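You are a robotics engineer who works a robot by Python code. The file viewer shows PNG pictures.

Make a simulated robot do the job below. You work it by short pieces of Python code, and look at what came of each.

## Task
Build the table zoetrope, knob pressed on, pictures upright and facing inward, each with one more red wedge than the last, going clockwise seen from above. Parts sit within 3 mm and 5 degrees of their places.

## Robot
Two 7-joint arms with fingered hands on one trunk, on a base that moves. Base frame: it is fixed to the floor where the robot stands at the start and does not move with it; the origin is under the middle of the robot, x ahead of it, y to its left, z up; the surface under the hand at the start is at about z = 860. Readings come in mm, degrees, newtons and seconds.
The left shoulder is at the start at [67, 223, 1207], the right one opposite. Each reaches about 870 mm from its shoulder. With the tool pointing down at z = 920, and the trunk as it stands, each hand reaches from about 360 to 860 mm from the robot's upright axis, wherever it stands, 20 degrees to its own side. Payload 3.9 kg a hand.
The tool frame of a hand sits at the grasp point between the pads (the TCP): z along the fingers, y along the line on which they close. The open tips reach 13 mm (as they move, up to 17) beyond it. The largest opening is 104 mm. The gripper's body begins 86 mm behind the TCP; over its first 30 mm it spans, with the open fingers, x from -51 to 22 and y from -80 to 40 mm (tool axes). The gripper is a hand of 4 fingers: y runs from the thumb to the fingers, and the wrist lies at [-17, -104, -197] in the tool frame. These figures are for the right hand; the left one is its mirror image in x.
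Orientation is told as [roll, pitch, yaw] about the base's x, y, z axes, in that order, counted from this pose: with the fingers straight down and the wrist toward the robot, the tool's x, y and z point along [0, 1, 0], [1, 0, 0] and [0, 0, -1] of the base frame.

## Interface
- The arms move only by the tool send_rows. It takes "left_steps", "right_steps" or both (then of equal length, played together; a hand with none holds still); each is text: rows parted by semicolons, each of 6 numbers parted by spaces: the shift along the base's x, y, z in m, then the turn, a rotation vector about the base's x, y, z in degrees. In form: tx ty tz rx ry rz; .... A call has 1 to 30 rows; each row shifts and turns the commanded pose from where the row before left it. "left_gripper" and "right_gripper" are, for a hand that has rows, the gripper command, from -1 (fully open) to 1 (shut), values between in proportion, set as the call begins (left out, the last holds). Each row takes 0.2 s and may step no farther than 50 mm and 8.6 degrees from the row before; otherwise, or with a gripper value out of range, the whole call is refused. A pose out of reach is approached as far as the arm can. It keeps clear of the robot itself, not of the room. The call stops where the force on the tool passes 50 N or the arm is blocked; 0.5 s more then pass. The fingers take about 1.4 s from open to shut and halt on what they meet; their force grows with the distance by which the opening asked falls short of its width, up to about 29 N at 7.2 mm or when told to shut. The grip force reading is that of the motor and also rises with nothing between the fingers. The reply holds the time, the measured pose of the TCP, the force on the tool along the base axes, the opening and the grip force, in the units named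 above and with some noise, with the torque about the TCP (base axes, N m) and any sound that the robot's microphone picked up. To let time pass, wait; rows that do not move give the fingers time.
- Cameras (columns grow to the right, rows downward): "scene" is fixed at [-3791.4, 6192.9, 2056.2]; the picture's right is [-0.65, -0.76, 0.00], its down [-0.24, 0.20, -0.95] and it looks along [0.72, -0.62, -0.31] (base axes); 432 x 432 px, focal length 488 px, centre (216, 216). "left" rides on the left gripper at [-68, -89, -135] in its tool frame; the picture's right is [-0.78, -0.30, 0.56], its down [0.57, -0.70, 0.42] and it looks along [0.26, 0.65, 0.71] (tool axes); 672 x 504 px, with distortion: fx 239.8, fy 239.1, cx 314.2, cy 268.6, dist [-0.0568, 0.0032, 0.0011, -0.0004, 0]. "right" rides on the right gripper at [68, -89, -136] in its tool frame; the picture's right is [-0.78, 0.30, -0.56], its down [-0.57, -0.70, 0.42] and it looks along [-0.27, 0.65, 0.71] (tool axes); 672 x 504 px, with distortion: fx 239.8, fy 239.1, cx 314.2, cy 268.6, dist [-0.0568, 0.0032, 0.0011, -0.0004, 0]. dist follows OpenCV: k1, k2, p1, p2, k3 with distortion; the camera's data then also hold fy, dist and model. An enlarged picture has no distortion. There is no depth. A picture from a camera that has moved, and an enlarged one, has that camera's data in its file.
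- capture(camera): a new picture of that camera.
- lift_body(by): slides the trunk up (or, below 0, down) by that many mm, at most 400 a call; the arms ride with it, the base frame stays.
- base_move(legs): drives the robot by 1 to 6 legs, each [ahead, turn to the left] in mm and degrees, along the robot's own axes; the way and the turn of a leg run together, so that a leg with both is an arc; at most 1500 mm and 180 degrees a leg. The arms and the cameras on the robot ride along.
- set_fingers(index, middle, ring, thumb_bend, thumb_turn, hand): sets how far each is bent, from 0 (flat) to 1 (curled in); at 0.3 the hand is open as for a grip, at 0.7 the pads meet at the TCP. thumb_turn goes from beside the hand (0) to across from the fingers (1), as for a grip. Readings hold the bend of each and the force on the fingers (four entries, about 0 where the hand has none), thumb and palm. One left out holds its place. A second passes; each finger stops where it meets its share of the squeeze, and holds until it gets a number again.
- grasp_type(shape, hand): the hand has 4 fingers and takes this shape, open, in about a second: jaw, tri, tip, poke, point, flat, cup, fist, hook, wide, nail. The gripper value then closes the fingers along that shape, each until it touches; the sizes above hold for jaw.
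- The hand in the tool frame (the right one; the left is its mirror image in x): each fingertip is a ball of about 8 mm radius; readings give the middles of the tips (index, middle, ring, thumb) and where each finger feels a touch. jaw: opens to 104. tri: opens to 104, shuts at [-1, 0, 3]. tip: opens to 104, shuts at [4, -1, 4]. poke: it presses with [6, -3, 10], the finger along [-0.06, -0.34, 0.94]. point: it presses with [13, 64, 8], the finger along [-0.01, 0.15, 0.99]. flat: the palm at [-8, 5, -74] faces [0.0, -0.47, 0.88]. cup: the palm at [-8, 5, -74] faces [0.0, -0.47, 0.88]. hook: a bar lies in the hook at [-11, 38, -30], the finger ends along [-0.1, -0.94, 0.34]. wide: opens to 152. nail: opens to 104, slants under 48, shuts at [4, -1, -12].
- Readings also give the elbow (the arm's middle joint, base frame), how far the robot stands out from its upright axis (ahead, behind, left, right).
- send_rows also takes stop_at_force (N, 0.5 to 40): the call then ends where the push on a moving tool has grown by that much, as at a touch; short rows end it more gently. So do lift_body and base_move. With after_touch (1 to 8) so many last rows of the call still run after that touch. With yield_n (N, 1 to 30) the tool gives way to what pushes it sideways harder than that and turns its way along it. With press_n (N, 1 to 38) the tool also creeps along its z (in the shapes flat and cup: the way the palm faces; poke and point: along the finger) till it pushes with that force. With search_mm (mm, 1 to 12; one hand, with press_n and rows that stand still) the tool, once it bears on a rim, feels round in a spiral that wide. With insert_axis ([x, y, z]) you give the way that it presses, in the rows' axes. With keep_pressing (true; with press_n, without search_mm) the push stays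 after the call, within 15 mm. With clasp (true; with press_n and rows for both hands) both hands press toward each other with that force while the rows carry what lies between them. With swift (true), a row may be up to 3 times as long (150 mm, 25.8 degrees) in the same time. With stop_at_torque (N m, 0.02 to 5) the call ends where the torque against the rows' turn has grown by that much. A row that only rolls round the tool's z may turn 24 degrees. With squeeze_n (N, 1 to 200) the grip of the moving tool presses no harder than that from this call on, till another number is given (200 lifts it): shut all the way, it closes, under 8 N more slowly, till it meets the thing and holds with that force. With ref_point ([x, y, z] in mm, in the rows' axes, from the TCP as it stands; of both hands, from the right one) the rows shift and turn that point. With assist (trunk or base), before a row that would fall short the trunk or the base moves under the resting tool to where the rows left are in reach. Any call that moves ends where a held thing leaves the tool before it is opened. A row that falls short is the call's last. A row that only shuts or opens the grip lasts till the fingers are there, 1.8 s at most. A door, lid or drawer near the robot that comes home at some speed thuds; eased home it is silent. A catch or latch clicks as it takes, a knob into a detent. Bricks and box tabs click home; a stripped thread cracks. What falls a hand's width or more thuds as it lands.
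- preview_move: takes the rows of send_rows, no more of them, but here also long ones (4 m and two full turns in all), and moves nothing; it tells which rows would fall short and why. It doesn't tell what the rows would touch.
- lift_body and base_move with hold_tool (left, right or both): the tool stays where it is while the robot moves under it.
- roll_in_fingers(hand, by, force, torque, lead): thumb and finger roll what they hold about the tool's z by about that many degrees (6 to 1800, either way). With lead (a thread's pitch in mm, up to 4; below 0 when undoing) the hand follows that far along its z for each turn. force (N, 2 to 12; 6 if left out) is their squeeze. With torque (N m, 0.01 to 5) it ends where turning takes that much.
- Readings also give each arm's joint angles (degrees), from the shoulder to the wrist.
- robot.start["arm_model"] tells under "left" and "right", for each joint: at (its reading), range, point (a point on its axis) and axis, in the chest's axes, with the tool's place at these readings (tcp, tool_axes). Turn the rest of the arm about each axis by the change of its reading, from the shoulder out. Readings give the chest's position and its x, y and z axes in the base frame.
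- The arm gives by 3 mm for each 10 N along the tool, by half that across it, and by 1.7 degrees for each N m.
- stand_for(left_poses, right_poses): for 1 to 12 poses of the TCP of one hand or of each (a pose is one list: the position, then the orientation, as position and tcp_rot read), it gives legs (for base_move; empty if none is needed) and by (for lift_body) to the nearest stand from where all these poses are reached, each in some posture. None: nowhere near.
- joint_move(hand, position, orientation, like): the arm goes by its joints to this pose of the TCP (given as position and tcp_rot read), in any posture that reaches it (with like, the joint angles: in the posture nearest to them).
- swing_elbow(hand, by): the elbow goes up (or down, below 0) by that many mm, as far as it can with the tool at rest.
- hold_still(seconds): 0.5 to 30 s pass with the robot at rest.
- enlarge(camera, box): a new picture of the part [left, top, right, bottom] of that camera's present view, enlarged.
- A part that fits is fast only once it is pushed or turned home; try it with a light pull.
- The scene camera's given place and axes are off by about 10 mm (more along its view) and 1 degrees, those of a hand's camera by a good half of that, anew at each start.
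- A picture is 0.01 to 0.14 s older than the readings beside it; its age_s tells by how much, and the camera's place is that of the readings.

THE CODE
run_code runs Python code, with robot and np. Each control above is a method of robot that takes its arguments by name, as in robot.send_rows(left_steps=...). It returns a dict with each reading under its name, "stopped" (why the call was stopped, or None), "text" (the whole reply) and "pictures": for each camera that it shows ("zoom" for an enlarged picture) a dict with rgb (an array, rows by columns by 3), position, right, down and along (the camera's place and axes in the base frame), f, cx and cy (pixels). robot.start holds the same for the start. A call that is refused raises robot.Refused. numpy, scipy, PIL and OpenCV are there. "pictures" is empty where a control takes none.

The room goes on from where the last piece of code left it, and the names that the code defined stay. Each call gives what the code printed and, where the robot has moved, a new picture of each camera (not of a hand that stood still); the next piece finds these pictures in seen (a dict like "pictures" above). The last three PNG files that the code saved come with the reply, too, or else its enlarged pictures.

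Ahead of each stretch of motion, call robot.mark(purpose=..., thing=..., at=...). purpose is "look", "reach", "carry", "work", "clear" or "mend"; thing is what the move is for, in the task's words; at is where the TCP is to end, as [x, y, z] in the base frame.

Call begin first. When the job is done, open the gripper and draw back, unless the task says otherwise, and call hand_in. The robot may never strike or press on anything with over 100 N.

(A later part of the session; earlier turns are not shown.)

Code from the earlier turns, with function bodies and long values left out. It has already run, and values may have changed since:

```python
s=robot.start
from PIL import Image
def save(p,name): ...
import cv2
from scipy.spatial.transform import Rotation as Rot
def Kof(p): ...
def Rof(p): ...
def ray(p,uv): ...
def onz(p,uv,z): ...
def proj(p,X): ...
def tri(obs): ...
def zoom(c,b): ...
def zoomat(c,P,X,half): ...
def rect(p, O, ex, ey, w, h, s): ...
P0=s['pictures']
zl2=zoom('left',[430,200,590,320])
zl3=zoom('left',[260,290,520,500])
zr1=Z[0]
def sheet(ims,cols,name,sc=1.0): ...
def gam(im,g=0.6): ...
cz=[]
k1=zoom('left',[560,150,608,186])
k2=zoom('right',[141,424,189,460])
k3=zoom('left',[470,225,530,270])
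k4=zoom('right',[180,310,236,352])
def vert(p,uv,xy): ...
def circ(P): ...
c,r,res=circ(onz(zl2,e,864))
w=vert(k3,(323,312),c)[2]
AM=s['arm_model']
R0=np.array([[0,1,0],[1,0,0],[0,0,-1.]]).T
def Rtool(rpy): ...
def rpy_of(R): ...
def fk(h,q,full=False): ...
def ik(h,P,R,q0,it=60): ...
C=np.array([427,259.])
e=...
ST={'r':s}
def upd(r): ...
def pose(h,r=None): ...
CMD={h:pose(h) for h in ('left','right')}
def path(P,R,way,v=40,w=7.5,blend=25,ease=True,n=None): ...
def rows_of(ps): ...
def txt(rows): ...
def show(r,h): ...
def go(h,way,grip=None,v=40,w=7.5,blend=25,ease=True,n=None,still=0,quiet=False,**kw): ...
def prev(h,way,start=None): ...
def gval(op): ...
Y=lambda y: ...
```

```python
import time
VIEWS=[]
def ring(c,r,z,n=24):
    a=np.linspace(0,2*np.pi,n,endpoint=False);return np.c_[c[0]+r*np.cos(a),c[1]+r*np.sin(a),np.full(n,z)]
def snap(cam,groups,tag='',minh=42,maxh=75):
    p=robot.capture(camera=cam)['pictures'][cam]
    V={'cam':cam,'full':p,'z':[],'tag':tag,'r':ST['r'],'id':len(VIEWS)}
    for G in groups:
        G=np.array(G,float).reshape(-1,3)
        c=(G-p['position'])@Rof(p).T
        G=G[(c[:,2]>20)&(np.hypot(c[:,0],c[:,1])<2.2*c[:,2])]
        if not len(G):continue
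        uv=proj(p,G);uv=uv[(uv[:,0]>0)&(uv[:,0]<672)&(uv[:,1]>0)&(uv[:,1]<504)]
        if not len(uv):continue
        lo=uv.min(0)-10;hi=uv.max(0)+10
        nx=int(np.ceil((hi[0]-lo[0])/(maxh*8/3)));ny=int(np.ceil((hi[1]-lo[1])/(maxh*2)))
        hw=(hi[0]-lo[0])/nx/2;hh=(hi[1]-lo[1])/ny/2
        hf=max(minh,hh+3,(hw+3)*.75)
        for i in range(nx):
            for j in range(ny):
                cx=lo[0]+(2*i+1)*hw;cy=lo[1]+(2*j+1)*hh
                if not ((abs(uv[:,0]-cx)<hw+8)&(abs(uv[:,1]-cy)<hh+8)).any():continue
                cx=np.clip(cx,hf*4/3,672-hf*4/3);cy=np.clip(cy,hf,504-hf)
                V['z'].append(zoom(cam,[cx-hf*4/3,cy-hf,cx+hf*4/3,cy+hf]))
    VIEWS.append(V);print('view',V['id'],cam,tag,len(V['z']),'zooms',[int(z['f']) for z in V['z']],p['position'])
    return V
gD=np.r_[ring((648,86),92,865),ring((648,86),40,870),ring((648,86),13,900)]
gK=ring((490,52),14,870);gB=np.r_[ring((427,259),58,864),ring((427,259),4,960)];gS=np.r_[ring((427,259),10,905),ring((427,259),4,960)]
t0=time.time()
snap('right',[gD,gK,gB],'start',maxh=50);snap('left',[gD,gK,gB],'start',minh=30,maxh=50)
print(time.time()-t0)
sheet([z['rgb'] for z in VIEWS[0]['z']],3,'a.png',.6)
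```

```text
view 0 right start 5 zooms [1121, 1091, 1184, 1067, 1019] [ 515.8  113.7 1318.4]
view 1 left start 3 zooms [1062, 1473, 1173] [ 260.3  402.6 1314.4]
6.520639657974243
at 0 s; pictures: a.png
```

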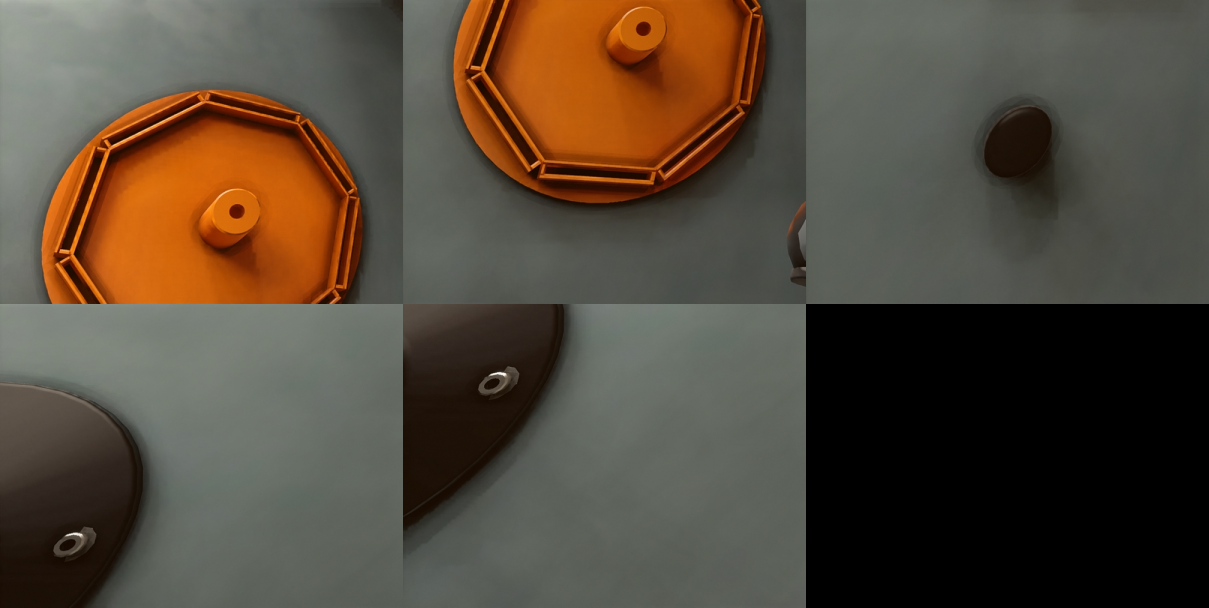

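```python
robot.mark(purpose='reach',thing='zoetrope drum plate (by its hub)',at=[648,86,886])
r=upd(robot.grasp_type(shape='tri',hand='right'))
r=go('right',[([632,70,1085],Y(70))],grip=gval(64))
V=snap('right',[gD,gK,gB],'way1',maxh=60)
```

```text
t 3.0 stopped stopped in row 9 (right hand): the arm was blocked (forearm on something outside); the commanded pose is now the measured one | right [620.9, 61.5, 1120.0] [-0.4, 0.0, 44.3] F [0.9, 0.0, 0.4] T [0.01, -0.03, -0.02] open 64.7 grip 0.1 ff [0.0, 0.1, 0.1, 0.1, 0.0, 0.1]
   tips [[9.5, 40.5, 4.1], [-11.0, 39.8, 4.3], [-31.0, -7.3, -53.8], [-0.1, -41.4, 3.1]] q [62.2, 10.5, -25.7, 90.1, 41.0, -95.2, 11.6] chest [1.7, 0.6, 1208.2]
    ["right joints allow a turn about the tool's z of: [130.0, -80.0]", 'the right forearm leant on something, up to 19 N', 'stops so far: 1', 'stopped in row 9 (right hand): the arm was blocked (forearm on something outside); the commanded pose is now the measured one', "right joints allow a turn about the tool's z of: [130.0, -80.0]"]
   rows 11 cmd [ 620.9   61.5 1120. ] [-0.4  0.  44.3]
view 2 right way1 4 zooms [1101, 1055, 1181, 839] [ 508.1   49.  1255.5]
at 3 s; pictures: scene, right, 039_zoom.png, 040_zoom.png, 041_zoom.png
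```

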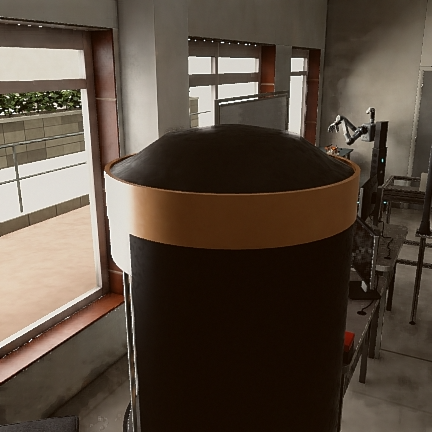

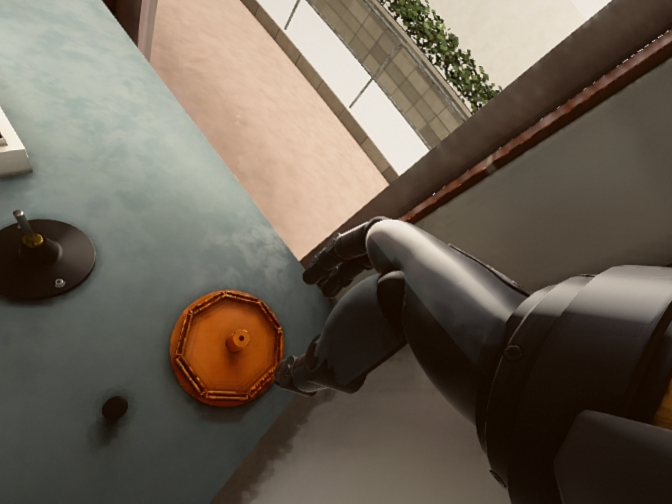

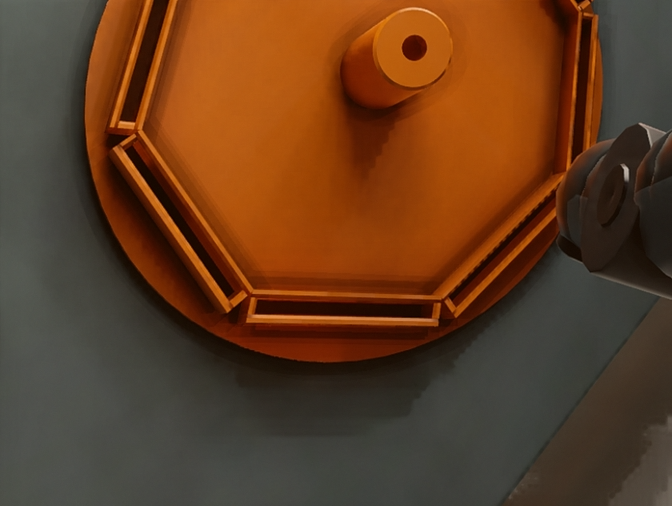

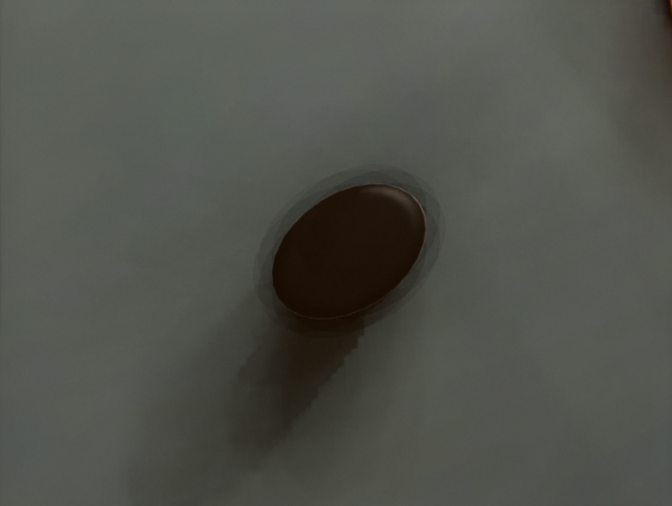

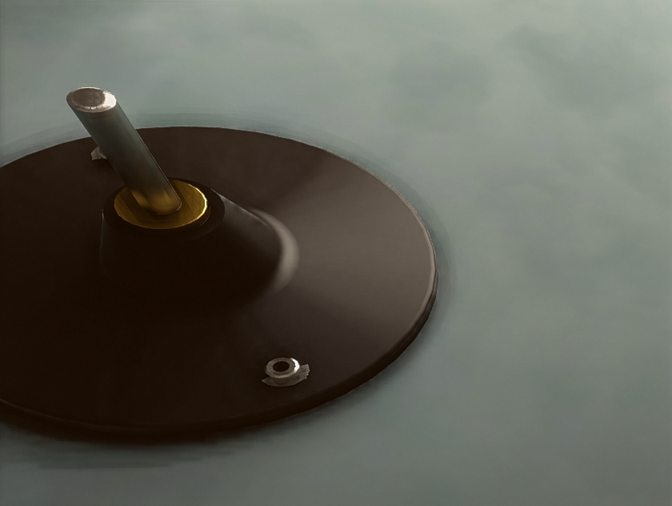

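```python
r=ST['r']
print(r['text'])
th=np.radians(22.5);nT=np.array([np.cos(th),np.sin(th),0]);tT=np.array([-np.sin(th),np.cos(th),0])
def nt(X): X=np.array(X,float);return np.stack([X@nT,X@tT,X[...,2]],-1)
for rr in (s,r):
    p,R,pts,ax=fk('right',rr['right_joint angles'],True)
    print(nt(pts+rr['chest position']))
a=zoom('left',[340,0,672,250]);b=zoom('right',[200,250,560,504]);c=zoom('scene',[320,90,400,170])
sheet([gam(a['rgb']),gam(b['rgb']),gam(c['rgb'])],2,'a.png')
Image.fromarray(gam(P0['right']['rgb'])).save('b.png')
```

```text
t: 3.0
left_position: [351.0, 471.2, 1178.8]
left_tcp_rot: [0.0, -0.1, 0.0]
left_force: [0.5, 0.0, 0.2]
left_ft_torque: [-0.02, -0.01, 0.02]
left_opening: 103.9
left_grip_force: 0.0
left_shape: jaw
left_bend: [0.3, 0.3, 0.3, 0.3, 0.98]
left_finger forces: [0.1, 0.0, 0.0, 0.1, 0.0, 0.0]
left_fingertips: [[-12.2, 59.5, 2.9], [11.1, 60.4, 4.2], [34.7, 60.2, -0.3], [0.6, -59.7, 0.5]]
left_joint angles: [-7.4, 58.4, 59.3, 133.4, 81.7, -112.1, 15.1]
left_elbow: [57.4, 483.6, 1079.0]
right_position: [620.9, 61.5, 1120.0]
right_tcp_rot: [-0.4, 0.0, 44.3]
right_force: [0.9, 0.0, 0.4]
right_ft_torque: [0.01, -0.03, -0.02]
right_opening: 64.7
right_grip_force: 0.1
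right_shape: tri
right_bend: [0.45, 0.45, 0.95, 0.45, 0.99]
right_finger forces: [0.0, 0.1, 0.1, 0.1, 0.0, 0.1]
right_fingertips: [[9.5, 40.5, 4.1], [-11.0, 39.8, 4.3], [-31.0, -7.3, -53.8], [-0.1, -41.4, 3.1]]
right_joint angles: [62.2, 10.5, -25.7, 90.1, 41.0, -95.2, 11.6]
right_elbow: [351.7, -207.6, 1099.1]
right joints allow a turn about the tool's z of: [130.0, -80.0]
the right forearm leant on something, up to 19 N
trunk travel left (down, up): [-660.0, 280.0]
robot x, y, heading: [0.1, -1.3, -0.1]
stands out: [686.0, 235.0, 550.0, 290.0]
chest position: [1.7, 0.6, 1208.2]
chest axes: [[1.0, 0.0001, 0.0], [-0.0001, 1.0, -0.0004], [0.0, 0.0004, 1.0]]
stops so far: 1
stopped in row 9 (right hand): the arm was blocked (forearm on something outside); the commanded pose is now the measured one
[[   6.5 -168.8 1205.7]
 [  -1.2 -236.9 1217.7]
 [  75.4 -236.4 1177. ]
 [ 267.2 -224.9 1106.7]
 [ 348.2 -187.5 1176.1]
 [ 473.8 -164.  1379. ]
 [ 504.4 -176.6 1335.1]]
[[   7.4 -168.9 1208.2]
 [  -1.1 -237.1 1218.7]
 [  68.5 -268.3 1177.3]
 [ 248.6 -327.4 1100.4]
 [ 337.4 -287.8 1158. ]
 [ 507.1 -233.2 1318.3]
 [ 538.  -221.2 1274.4]]
at 3 s; pictures: a.png, b.png
```

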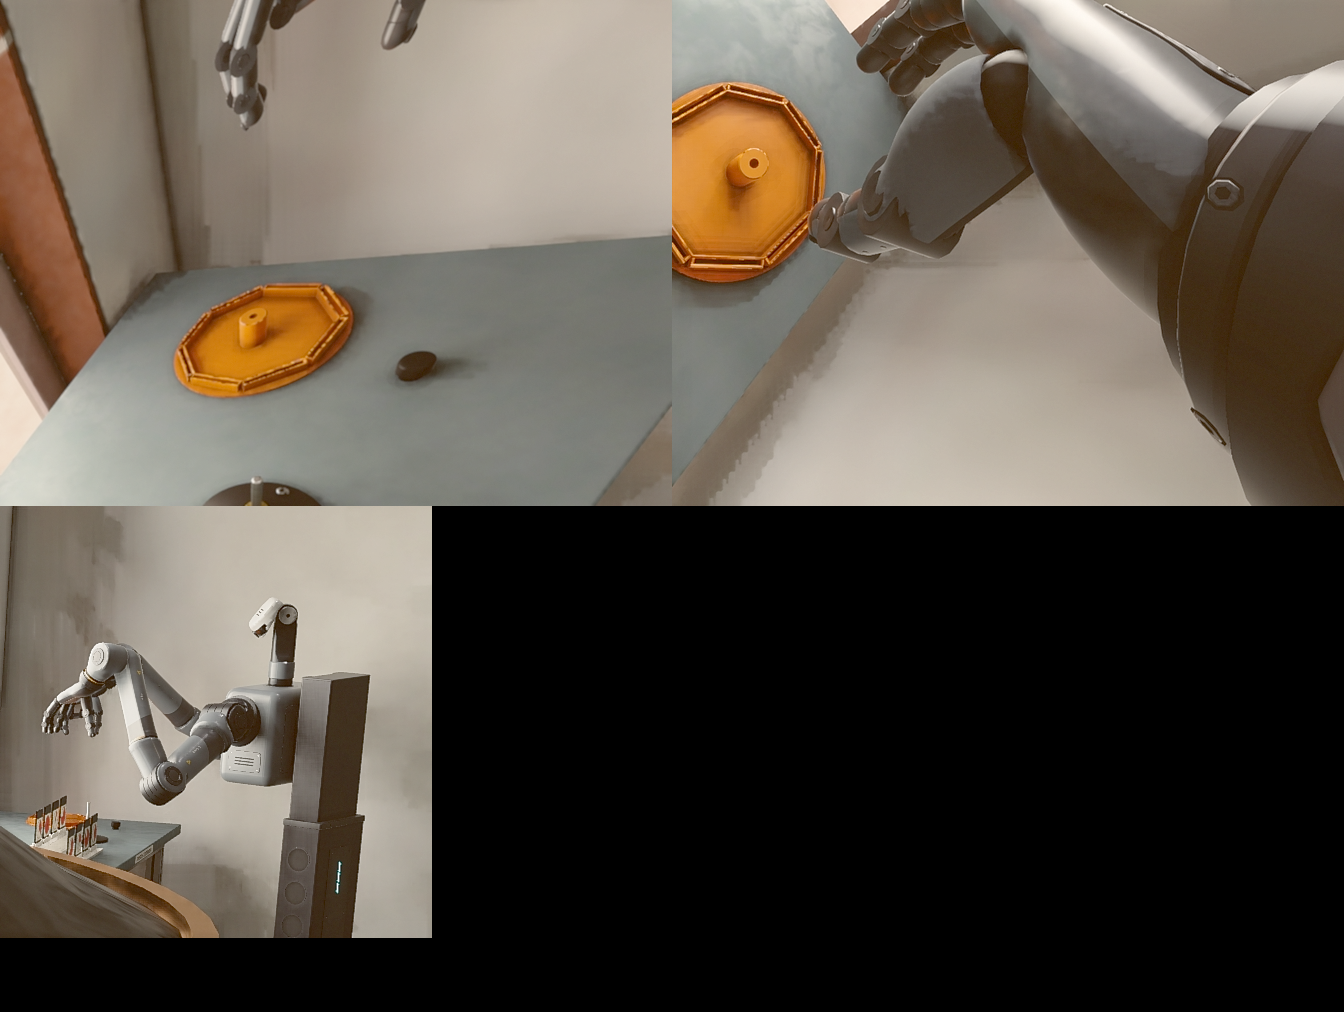

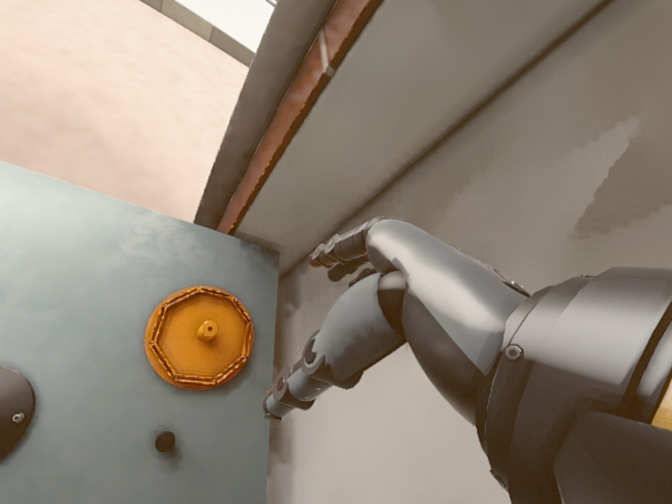

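```python
def swivel(h,q):
    p,R,pts,ax=fk(h,q,True)
    S=pts[1];E=pts[3];W=pts[5];u=(W-S)/np.linalg.norm(W-S);e=(E-S)-u*np.dot(E-S,u)
    dn=np.array([0,0,-1.]);dn=dn-u*np.dot(dn,u);dn/=np.linalg.norm(dn);sd=np.cross(u,dn)
    return np.degrees(np.arctan2(e@sd,e@dn)),np.linalg.norm(e),np.linalg.norm(W-S)
ch=np.array(s['chest position'])
q=np.array(s['right_joint angles'])
print(swivel('right',q),swivel('right',r['right_joint angles']),swivel('left',s['left_joint angles']))
for P,R in path(*pose('right',s),[pose('right',r)],n=8):
    q,e,pts=ik('right',P-ch,R,q);print(q,nt(pts[3]+ch),np.round(swivel('right',q)))
print('on from here, min-norm')
for yaw in (44,20,0):
    q=np.array(r['right_joint angles'])
    for P,R in path(*pose('right',r),[([648,86,1000],Y(yaw)),([648,86,886],Y(yaw))],n=5)+path([648,86,886],Y(yaw),[([648,86,1000],Y(yaw)),([427,259,1000],Y(yaw))],n=4):
        q,e,pts=ik('right',P-ch,R,q);print(yaw,P,q,nt(pts[3]+ch),np.round(swivel('right',q)))
```

```text
(np.float64(-8.617591198641472), np.float64(192.42830672260334), np.float64(506.965207643069)) (np.float64(-29.359561798958772), np.float64(188.1780435547972), np.float64(517.9487315099078)) (np.float64(35.855742905898104), np.float64(262.2851165448818), np.float64(361.1358490679669))
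[  66.6  -20.    -5.6   82.7  -17.8 -112.    26.3] [ 261.1 -182.7 1104.7] [  4. 192. 505.]
[  66.   -19.9   -5.3   83.4  -16.3 -111.6   23.9] [ 260.2 -183.4 1102.2] [  5. 193. 504.]
[  64.4  -19.7   -5.    84.6  -13.  -109.8   18.8] [ 257.7 -185.7 1095.9] [  6. 195. 502.]
[  63.1  -19.4   -4.5   85.4   -9.5 -108.3   13.6] [ 255.6 -188.2 1090.6] [  7. 195. 502.]
[  62.   -19.1   -3.9   85.9   -5.8 -107.     8.4] [ 253.9 -190.9 1086.3] [  8. 195. 503.]
[  61.2  -18.6   -3.1   85.9   -2.  -105.8    3.1] [ 252.8 -193.9 1083.1] [  9. 194. 505.]
[  60.7  -18.1   -2.2   85.5    2.  -104.9   -2.2] [ 252.2 -197.3 1081. ] [  9. 191. 509.]
[  60.5  -17.5   -1.3   84.6    6.1 -104.2   -7.5] [ 252.2 -201.  1079.9] [ 10. 188. 515.]
[  60.5  -17.1   -0.8   84.     8.1 -104.   -10.2] [ 252.3 -202.9 1079.7] [ 10. 186. 518.]
on from here, min-norm
44 [ 620.9   61.5 1120. ] [ 62.2  10.6 -25.6  90.1  41.  -95.3  11.7] [ 247.7 -327.7 1098.1] [-29. 188. 518.]
44 [ 627.4   67.3 1091.4] [ 60.   10.  -27.5  88.7  39.6 -91.8  11. ] [ 242.7 -325.4 1086.6] [-29. 186. 522.]
44 [ 640.3   79.  1034.2] [ 56.5   8.7 -31.   84.3  37.  -84.5   9.5] [ 234.2 -318.8 1068. ] [-29. 176. 534.]
44 [648.   86.  975.7] [ 52.9   7.5 -34.2  79.8  34.7 -77.2   8. ] [ 224.4 -312.4 1050.2] [-29. 167. 546.]
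44 [648.   86.  915.9] [ 48.5   6.8 -37.   76.4  32.6 -70.3   6.6] [ 210.7 -308.2 1030.9] [-29. 160. 555.]
44 [648.  86. 886.] [ 46.8   6.3 -38.4  73.8  31.8 -66.6   5.8] [ 205.2 -304.9 1023.5] [-28. 154. 561.]
44 [648.  86. 886.] [ 46.8   6.3 -38.4  73.8  31.8 -66.6   5.8] [ 205.2 -304.9 1023.5] [-28. 154. 561.]
44 [648.   86.  950.2] [ 50.9   7.2 -35.4  78.6  33.8 -74.3   7.4] [ 218.2 -310.9 1041.3] [-29. 164. 549.]
44 [ 578.7  140.3 1000. ] [ 50.6   3.1 -38.8  90.4  28.6 -84.5  18. ] [ 220.5 -289.  1036.4] [-28. 192. 510.]
44 [ 477.6  219.4 1000. ] [ 48.   -5.4 -49.6  96.3  19.6 -89.8  30.8] [ 214.5 -242.  1021.9] [-28. 208. 484.]
44 [ 427.  259. 1000.] [ 48.  -10.7 -55.3  95.8  15.9 -91.7  37. ] [ 213.3 -213.7 1021.9] [-28. 208. 483.]
20 [ 620.9   61.5 1120. ] [ 62.2  10.6 -25.6  90.1  41.  -95.3  11.7] [ 247.7 -327.7 1098.1] [-29. 188. 518.]
20 [ 627.2   67.2 1091.9] [ 59.8   9.6 -28.5  89.5  35.9 -92.6  16.6] [ 242.4 -323.2 1084.7] [-30. 188. 517.]
20 [ 639.9   78.7 1035.8] [ 55.9   7.2 -34.1  85.7  25.8 -87.6  27.2] [ 233.9 -310.6 1063.2] [-30. 183. 524.]
20 [648.   86.  976.9] [ 52.2   5.1 -38.5  80.7  18.7 -81.9  34.7] [ 224.2 -299.2 1044.5] [-29. 175. 535.]
20 [648.   86.  916.3] [ 47.7   4.9 -41.8  77.1  16.1 -74.7  35.5] [ 209.2 -296.8 1025.2] [-29. 168. 544.]
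20 [648.  86. 886.] [ 46.    4.6 -43.4  74.5  14.9 -70.7  36. ] [ 203.  -294.4 1017.7] [-29. 162. 551.]
20 [648.  86. 886.] [ 46.    4.6 -43.4  74.5  14.9 -70.7  36. ] [ 203.  -294.4 1017.7] [-29. 162. 551.]
20 [648.   86.  950.2] [ 50.1   5.1 -40.   79.4  17.5 -78.8  35.1] [ 217.2 -298.6 1035.3] [-29. 172. 538.]
20 [ 578.7  140.3 1000. ] [ 50.8  -0.2 -43.   88.9  13.7 -91.   42.1] [ 222.7 -271.  1034.8] [-28. 194. 506.]
20 [ 477.6  219.4 1000. ] [ 49.1  -9.9 -53.3  92.    6.8 -98.3  53.2] [ 217.2 -218.1 1025.9] [-28. 203. 491.]
20 [ 427.  259. 1000.] [  49.3  -15.9  -58.5   90.1    4.5 -101.    58.7] [ 214.6 -186.7 1028.6] [-28. 200. 495.]
0 [ 620.9   61.5 1120. ] [ 62.2  10.6 -25.6  90.1  41.  -95.3  11.7] [ 247.7 -327.7 1098.1] [-29. 188. 518.]
0 [ 625.8   65.9 1098.5] [ 60.2   9.6 -28.5  90.1  34.8 -93.8  19. ] [ 243.6 -322.8 1086.6] [-30. 190. 515.]
0 [ 635.5   74.7 1055.6] [ 57.4   6.9 -34.2  87.2  22.9 -92.   34. ] [ 238.4 -308.6 1069.4] [-30. 187. 517.]
0 [ 645.2   83.4 1010.7] [ 56.1   3.  -38.9  80.   12.6 -91.3  49.5] [ 237.3 -287.8 1059.3] [-30. 175. 533.]
0 [648.   86.  928.3] [ 50.6   1.6 -44.1  73.7   7.2 -83.5  56.3] [ 220.8 -279.6 1034.1] [-30. 163. 548.]
0 [648.  86. 886.] [ 48.1   1.3 -46.5  70.2   5.7 -78.3  58. ] [ 212.4 -277.1 1023.6] [-30. 155. 557.]
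0 [648.  86. 886.] [ 48.1   1.3 -46.5  70.2   5.7 -78.3  58. ] [ 212.4 -277.1 1023.6] [-30. 155. 557.]
0 [648.   86.  950.2] [ 52.1   1.6 -42.8  75.1   8.  -86.1  55.5] [ 225.9 -280.1 1040.8] [-30. 166. 545.]
0 [ 578.7  140.3 1000. ] [ 53.2  -4.4 -45.2  83.4   5.1 -98.8  60.4] [ 231.  -248.9 1042.7] [-28. 186. 518.]
0 [ 477.6  219.4 1000. ] [  51.6  -15.2  -54.4   84.5    0.2 -106.9   70.2] [ 222.5 -191.3 1037.2] [-27. 190. 511.]
0 [ 427.  259. 1000.] [  54.   -20.   -59.9   82.5    2.4 -109.8   77.7] [ 223.5 -165.7 1047.2] [-30. 185. 519.]
at 3 s; pictures: none, as the robot has not moved
```

```python
robot.mark(purpose='mend',thing='stand square to the table, clear of the wall',at=[430,293,1120])
r=upd(robot.base_move(legs=[[-120,0],[0,22.5]]))
show(r,'right');show(r,'left');print(r['robot x, y, heading'],r['stands out'],nt(r['right_elbow']),nt(r['left_elbow']))
CMD={h:pose(h) for h in ('left','right')}
```

```text
t 5.9 stopped None | right [430.6, 294.8, 1120.8] [-0.3, 0.1, 67.2] F [0.0, 0.3, -0.4] T [0.0, 0.01, -0.01] open 64.7 grip 0.0 ff [0.1, 0.0, 0.0, 0.0, 0.1, 0.0]
   tips [[9.5, 40.5, 4.1], [-11.0, 39.8, 4.3], [-31.0, -7.3, -53.8], [-0.1, -41.4, 3.1]] q [62.2, 10.5, -25.5, 89.9, 41.3, -95.1, 11.2] chest [-121.9, 1.0, 1207.7]
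    ['stops so far: 1']
t 5.9 stopped None | left [24.3, 569.9, 1179.0] [-0.1, 0.0, 22.3] F [0.3, 0.4, 0.0] T [0.05, -0.03, 0.02] open 103.9 grip 0.0 ff [0.0, 0.0, 0.0, 0.0, 0.0, 0.0]
   tips [[-12.2, 59.5, 2.9], [11.1, 60.4, 4.2], [34.7, 60.2, -0.3], [0.6, -59.7, 0.5]] q [-7.4, 58.4, 59.3, 133.4, 81.7, -112.1, 15.1] chest [-121.9, 1.0, 1207.7]
    ['stops so far: 1']
[-119.5, 0.4, 22.0] [686.0, 244.0, 550.0, 289.0] [ 241.2 -165.  1102.1] [ -54.3  529.6 1082. ]
at 6 s; pictures: scene, right, left
```

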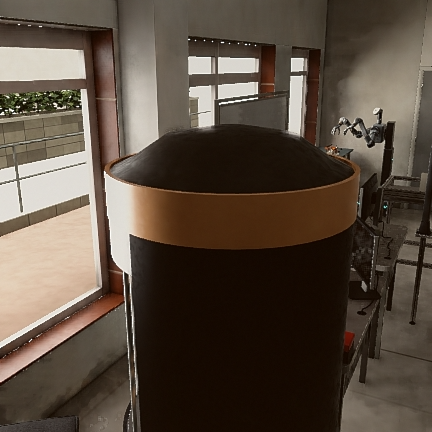

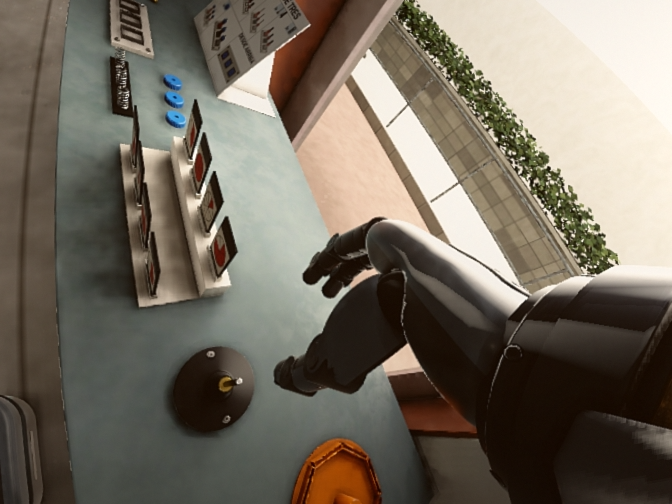

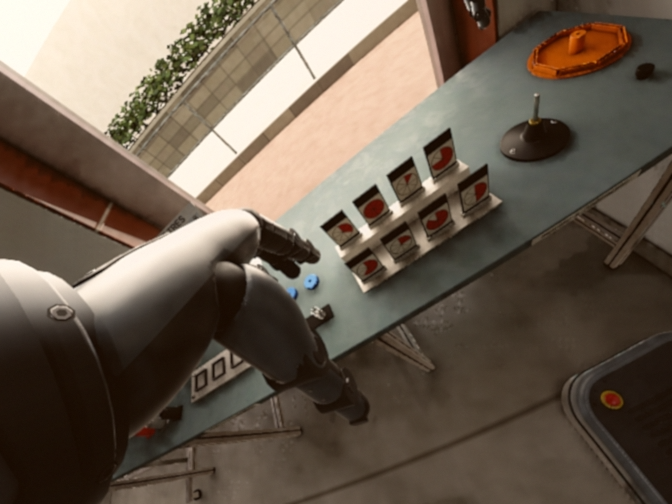

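```python
def xyz(n,t,z): return n*nT+t*tT+np.array([0,0,z])
gR=np.array([xyz(n,t,z) for n,zs in ((434,(865,935)),(529,(890,965))) for z in zs for t in np.linspace(215,510,14)])
V3=snap('right',[gD,gK,gB,gR],'stand2',maxh=55)
V4=snap('left',[gD,gK,gB,gR],'stand2',minh=32,maxh=42)
a=zoom('left',[312,120,512,295]);Image.fromarray(cv2.resize(a['rgb'],None,fx=1.6,fy=1.6,interpolation=cv2.INTER_CUBIC)).save('a.png')
sheet([z['rgb'] for z in V3['z']],3,'b.png',.66)
sheet([z['rgb'] for z in V4['z']],3,'c.png',.66)
```

```text
view 3 right stand2 4 zooms [1176, 961, 981, 1027] [ 331.   238.6 1254.9]
view 4 left stand2 9 zooms [1014, 930, 1109, 1248, 1305, 1293, 1335, 1219, 1261] [ -33.9  473.7 1314.9]
at 6 s; pictures: a.png, b.png, c.png
```

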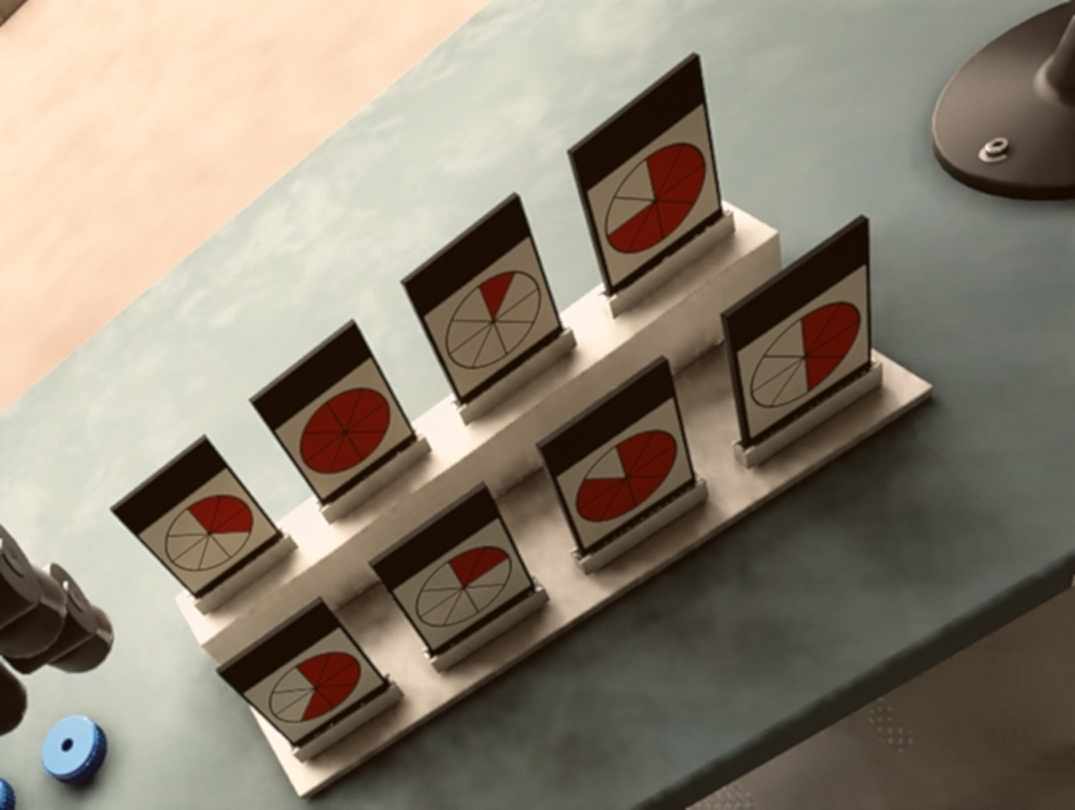

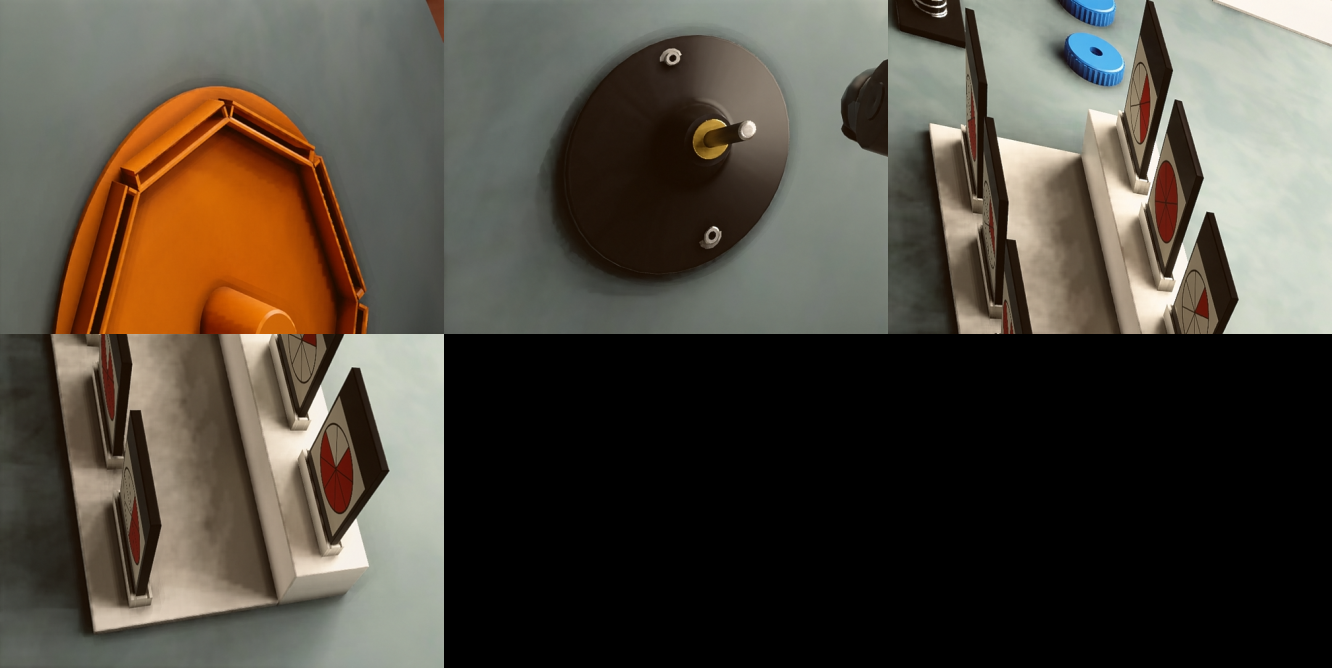

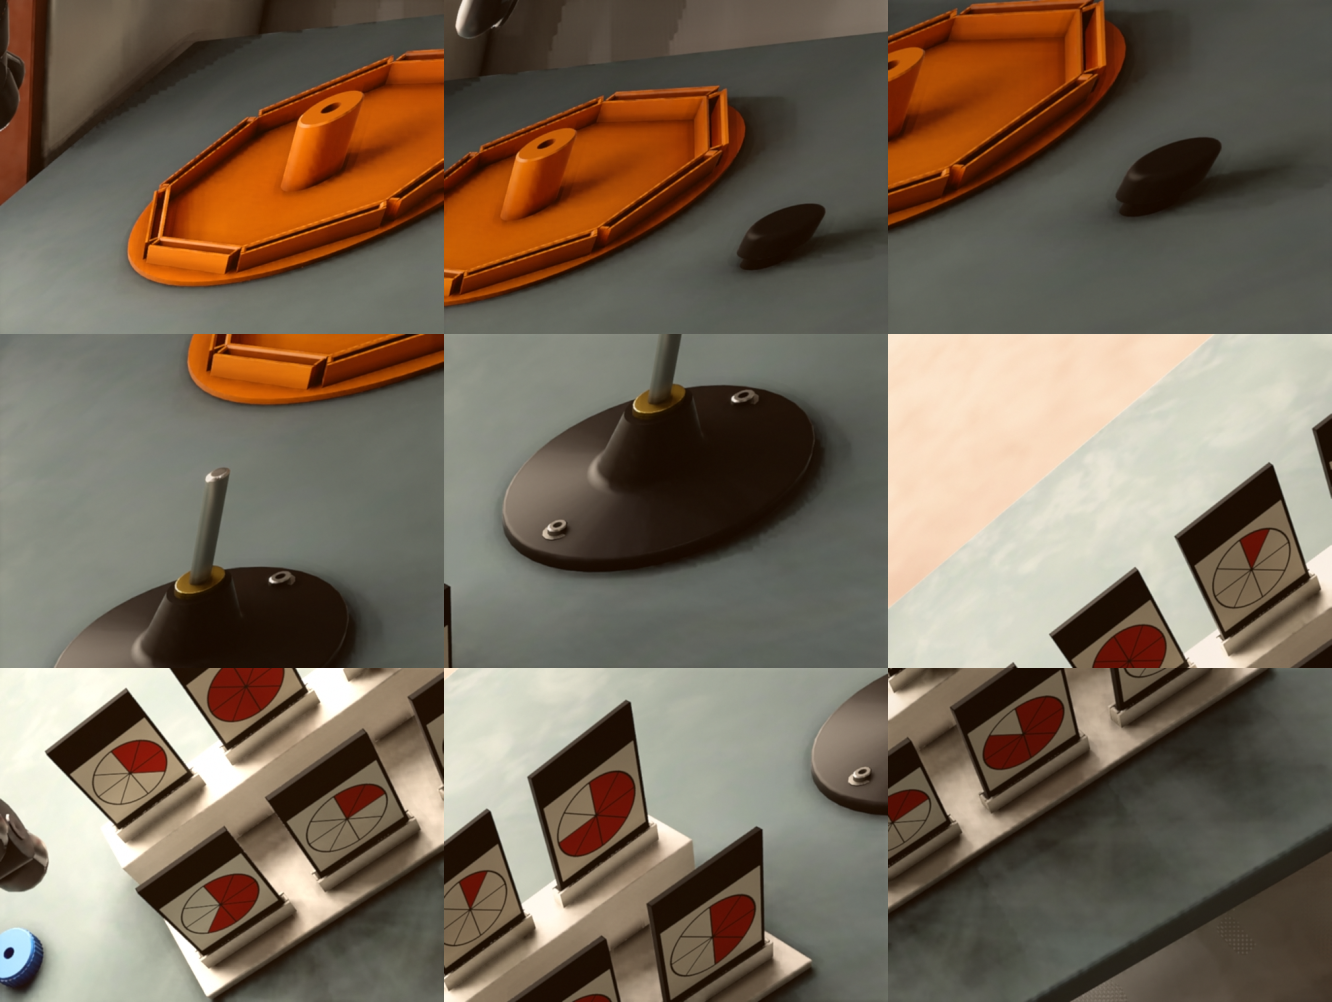

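```python
robot.mark(purpose='reach',thing='zoetrope drum plate (by its hub)',at=[648,86,886])
r=go('right',[([540,182,1030],Y(50))]);print(nt(r['right_elbow']),swivel('right',r['right_joint angles']))
V5=snap('right',[gD,gK,gB],'way2',maxh=55)
if not r['stopped'] and nt(r['right_elbow'])[1]>-260:
    r=go('right',[([645,88,965],Y(32))]);print(nt(r['right_elbow']),swivel('right',r['right_joint angles']))
    V6=snap('right',[gD,gK,gB],'overhub',maxh=55)
sheet([z['rgb'] for z in V5['z']],3,'a.png',.66)
sheet([z['rgb'] for z in V6['z']],3,'b.png',.66)
```

```text
t 7.5 stopped None | right [539.2, 180.2, 1029.3] [0.3, 0.1, 49.9] F [0.0, -0.2, -0.9] T [0.0, -0.02, -0.01] open 64.7 grip 0.1 ff [0.1, 0.0, 0.1, 0.0, 0.1, 0.0]
   tips [[9.5, 40.5, 4.1], [-11.0, 39.8, 4.3], [-31.0, -7.3, -53.8], [-0.1, -41.4, 3.1]] q [48.3, 21.6, -22.1, 90.5, 35.9, -86.4, 12.1] chest [-121.3, -0.0, 1206.6]
    ["right joints allow a turn about the tool's z of: [120.0, -80.0]", 'stops so far: 1', "right joints allow a turn about the tool's z of: [120.0, -80.0]"]
   rows 6 cmd [ 540.  182. 1030.] [ 0.  0. 50.]
[ 209.6 -235.9 1051.1] (np.float64(-29.512992808511182), np.float64(190.53234275657113), np.float64(513.9866317202617))
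view 5 right way2 7 zooms [1150, 1059, 1205, 1204, 1172, 1330, 1304] [ 429.3  156.1 1164.5]
t 8.9 stopped None | right [644.2, 87.1, 964.5] [0.2, 0.2, 32.2] F [-0.6, 0.7, 0.6] T [-0.02, -0.02, 0.03] open 64.7 grip 0.1 ff [0.0, 0.1, 0.1, 0.0, 0.0, 0.0]
   tips [[9.5, 40.5, 4.1], [-11.0, 39.8, 4.3], [-31.0, -7.3, -53.8], [-0.1, -41.4, 3.1]] q [46.5, 26.0, -18.7, 74.8, 30.5, -74.9, 14.2] chest [-121.4, 0.3, 1206.6]
    ["right joints allow a turn about the tool's z of: [90.0, -60.0]", 'stops so far: 1', "right joints allow a turn about the tool's z of: [90.0, -60.0]"]
   rows 5 cmd [645.  88. 965.] [ 0.  0. 32.]
[ 199.  -259.4 1055.9] (np.float64(-28.86887919419162), np.float64(156.66309869579487), np.float64(558.1768607991181))
view 6 right overhub 5 zooms [1055, 984, 1089, 1032, 1060] [ 533.1   97.1 1099.5]
at 9 s; pictures: scene, right, a.png, b.png
```

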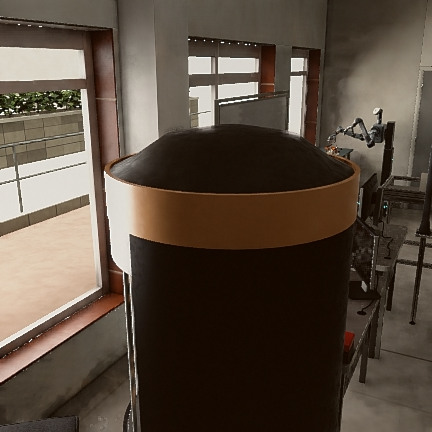

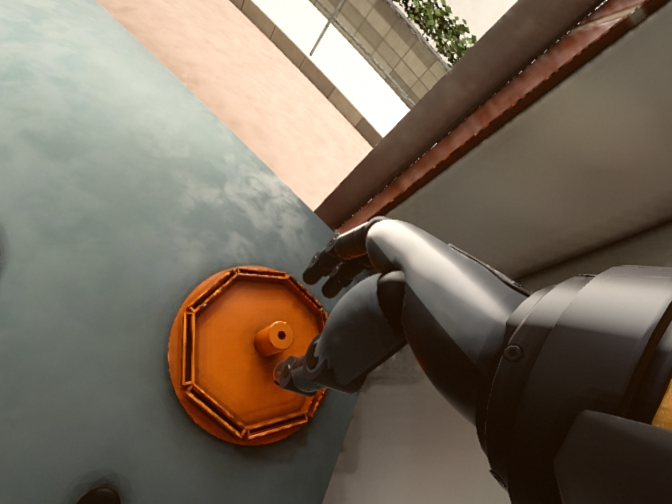

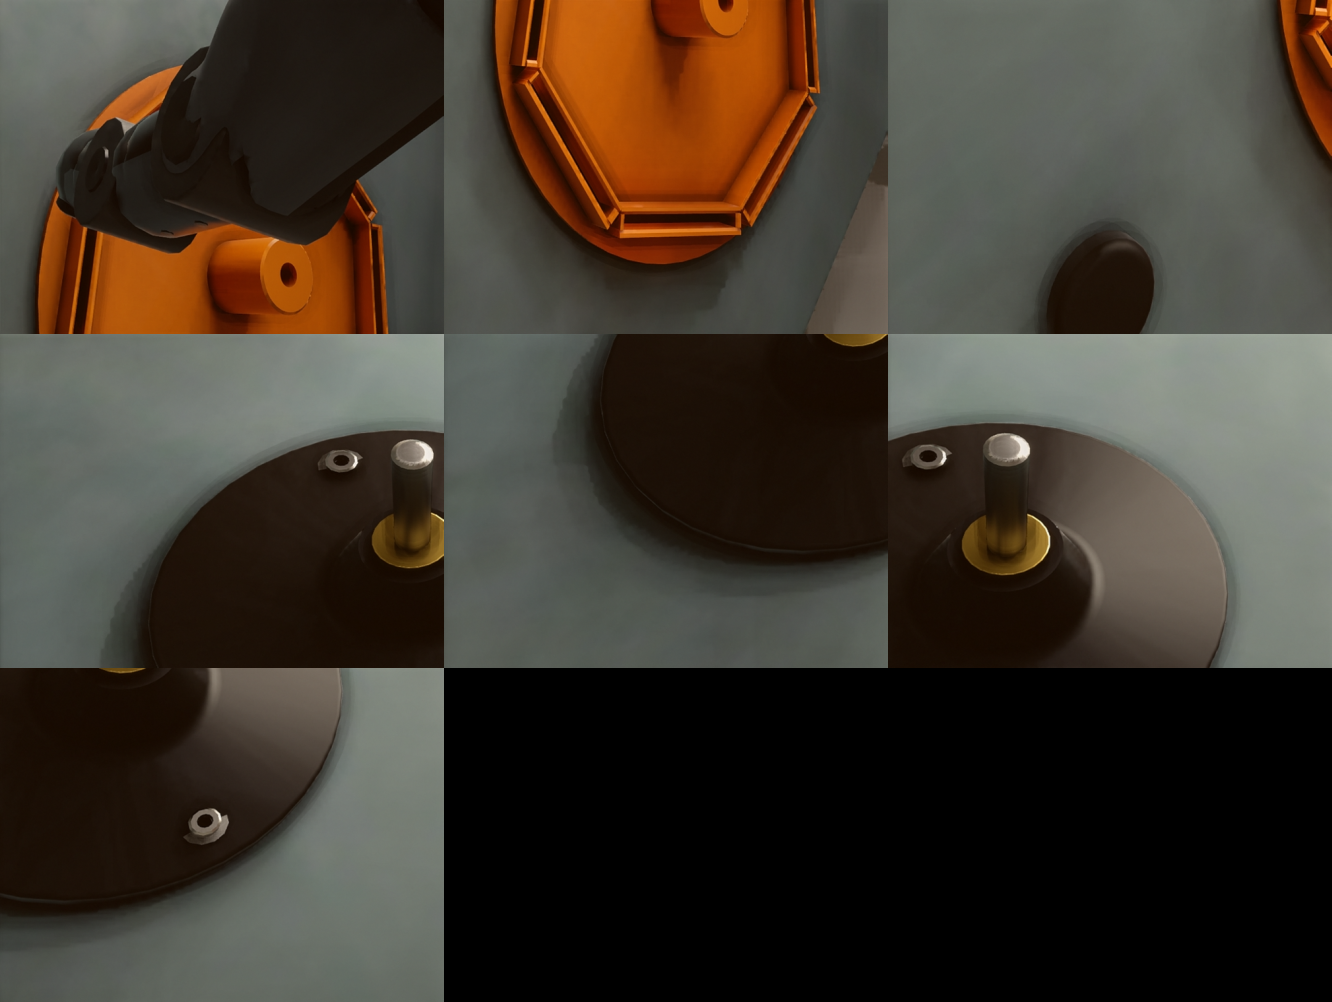

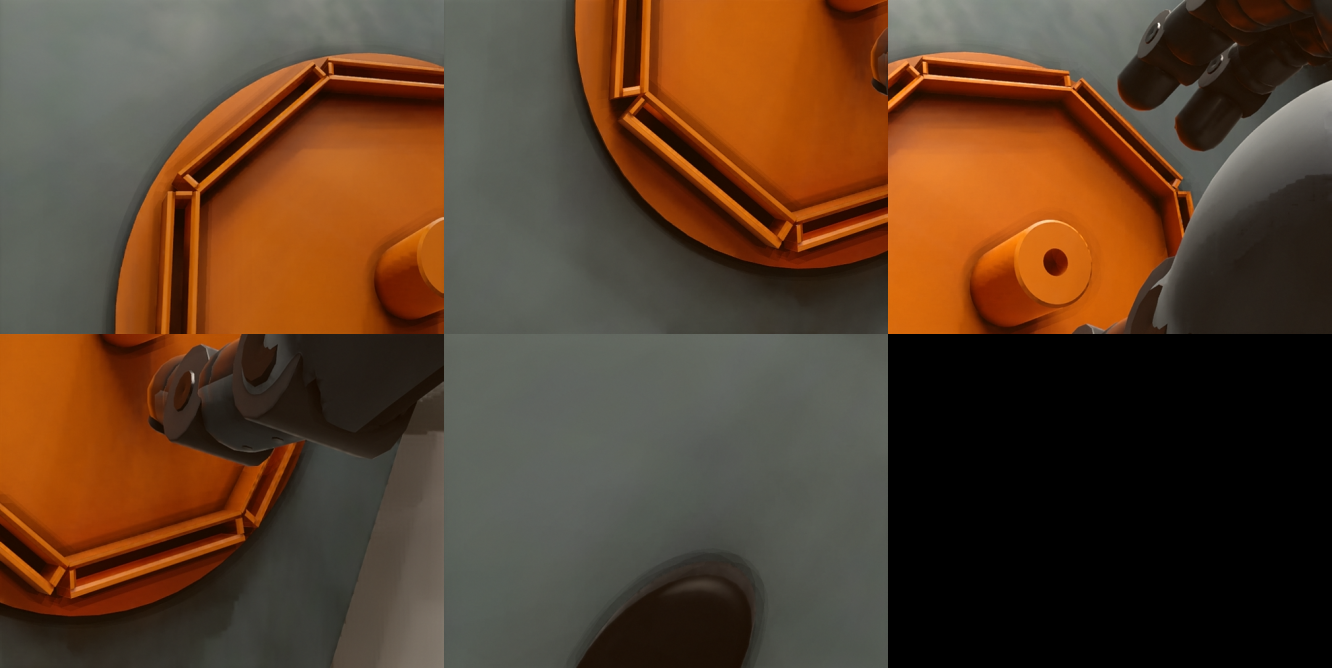

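```python
CAL={'left':np.zeros(6),'right':np.zeros(6)}
STAND=np.zeros(3)
def rv(d): return cv2.Rodrigues(np.radians(np.array(d,float)))[0]
def vpose(V,cal=None,stand=None,dv=None):
    p=V['full']
    if 'R0' not in V: V['R0']=Rof(p)
    R=V['R0'];cal=CAL[V['cam']] if cal is None else cal
    o=p['position']+R.T@cal[3:];R=rv(cal[:3])@R
    if V['id']<3:
        st=STAND if stand is None else stand
        Q=rv([0,0,st[2]]);o=Q@o+[st[0],st[1],0];R=R@Q.T
    dv=V.get('dv') if dv is None else dv
    if dv is not None:
        o=o+dv[3:];R=R@rv(dv[:3]).T
    return o,R
def norm(V,X,po=None):
    o,R=po or vpose(V);c=(np.asarray(X,float)-o)@R.T
    return c[...,:2]/c[...,2:3]
def vray(V,xn):
    o,R=vpose(V);v=np.r_[xn,1]@R;return o,v/np.linalg.norm(v)
def samp(V,xn,group=False):
    # xn: (...,m,2); with group each row of m samples comes from one zoom
    out=np.zeros(xn.shape[:-1]+(3,),np.float32);best=np.zeros(xn.shape[:-1])
    for z in V['z']:
        u=(xn*z['f']+[z['cx']-.5,z['cy']-.5]).astype(np.float32);H,W=z['rgb'].shape[:2]
        m=np.minimum(np.minimum(u[...,0],W-1-u[...,0]),np.minimum(u[...,1],H-1-u[...,1]))
        if group:m=np.broadcast_to(m.min(-1,keepdims=True),m.shape)
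        sc=np.where(m>2,z['f']+np.minimum(m,100)*.5,0);k=sc>best
        if k.any():
            im=cv2.remap(z['rgb'].astype(np.float32),u[...,0].copy(),u[...,1].copy(),cv2.INTER_CUBIC)
            out[k]=im[k];best[k]=sc[k]
    return out,best>0
def rectV(V,O,ex,ey,w,h,sc):
    u,v=np.meshgrid((np.arange(int(w*sc))+.5)/sc-w/2,(np.arange(int(h*sc))+.5)/sc-h/2)
    X=np.array(O,float)+u[...,None]*np.array(ex,float)+v[...,None]*np.array(ey,float)
    return np.clip(samp(V,norm(V,X))[0],0,255).astype(np.uint8)
EX=np.array([0,-1.,0]);EY=np.array([-1.,0,0])
def cross(im,lab=''):
    im=im.copy();h,w=im.shape[:2];cv2.drawMarker(im,(w//2,h//2),(0,255,255),cv2.MARKER_CROSS,14,1)
    cv2.putText(im,lab,(3,14),0,.5,(255,255,0),1);return im
VIEWS[1]['z']+=[k1,k3]+cz;VIEWS[0]['z']+=[k2,k4]
LM={'bore':[648,86,898],'spin':[426.5,259,959.5],'wash':[426.5,259,905],'scrA':list(onz(zl2,(334,185),872)),'scrB':list(onz(zl2,(207,349),872)),'knob':[490,52,873]}
def lmsheet(name='a.png',views=None,keys=None):
    views=views or VIEWS;keys=keys or list(LM)
    sheet([cross(rectV(V,LM[k],EX,EY,36,36,5),k+str(V['id'])) for k in keys for V in views],len(views),name)
lmsheet();print(LM)
Image.fromarray(rectV(V6,[648,86,874],EX,EY,200,200,5)).save('b.png')
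```

```text
{'bore': [648, 86, 898], 'spin': [426.5, 259, 959.5], 'wash': [426.5, 259, 905], 'scrA': [np.float64(442.690227023499), np.float64(217.22908538188096), np.float64(872.0)], 'scrB': [np.float64(408.6388424583523), np.float64(302.3436487663534), np.float64(872.0)], 'knob': [490, 52, 873]}
at 9 s; pictures: a.png, b.png
```

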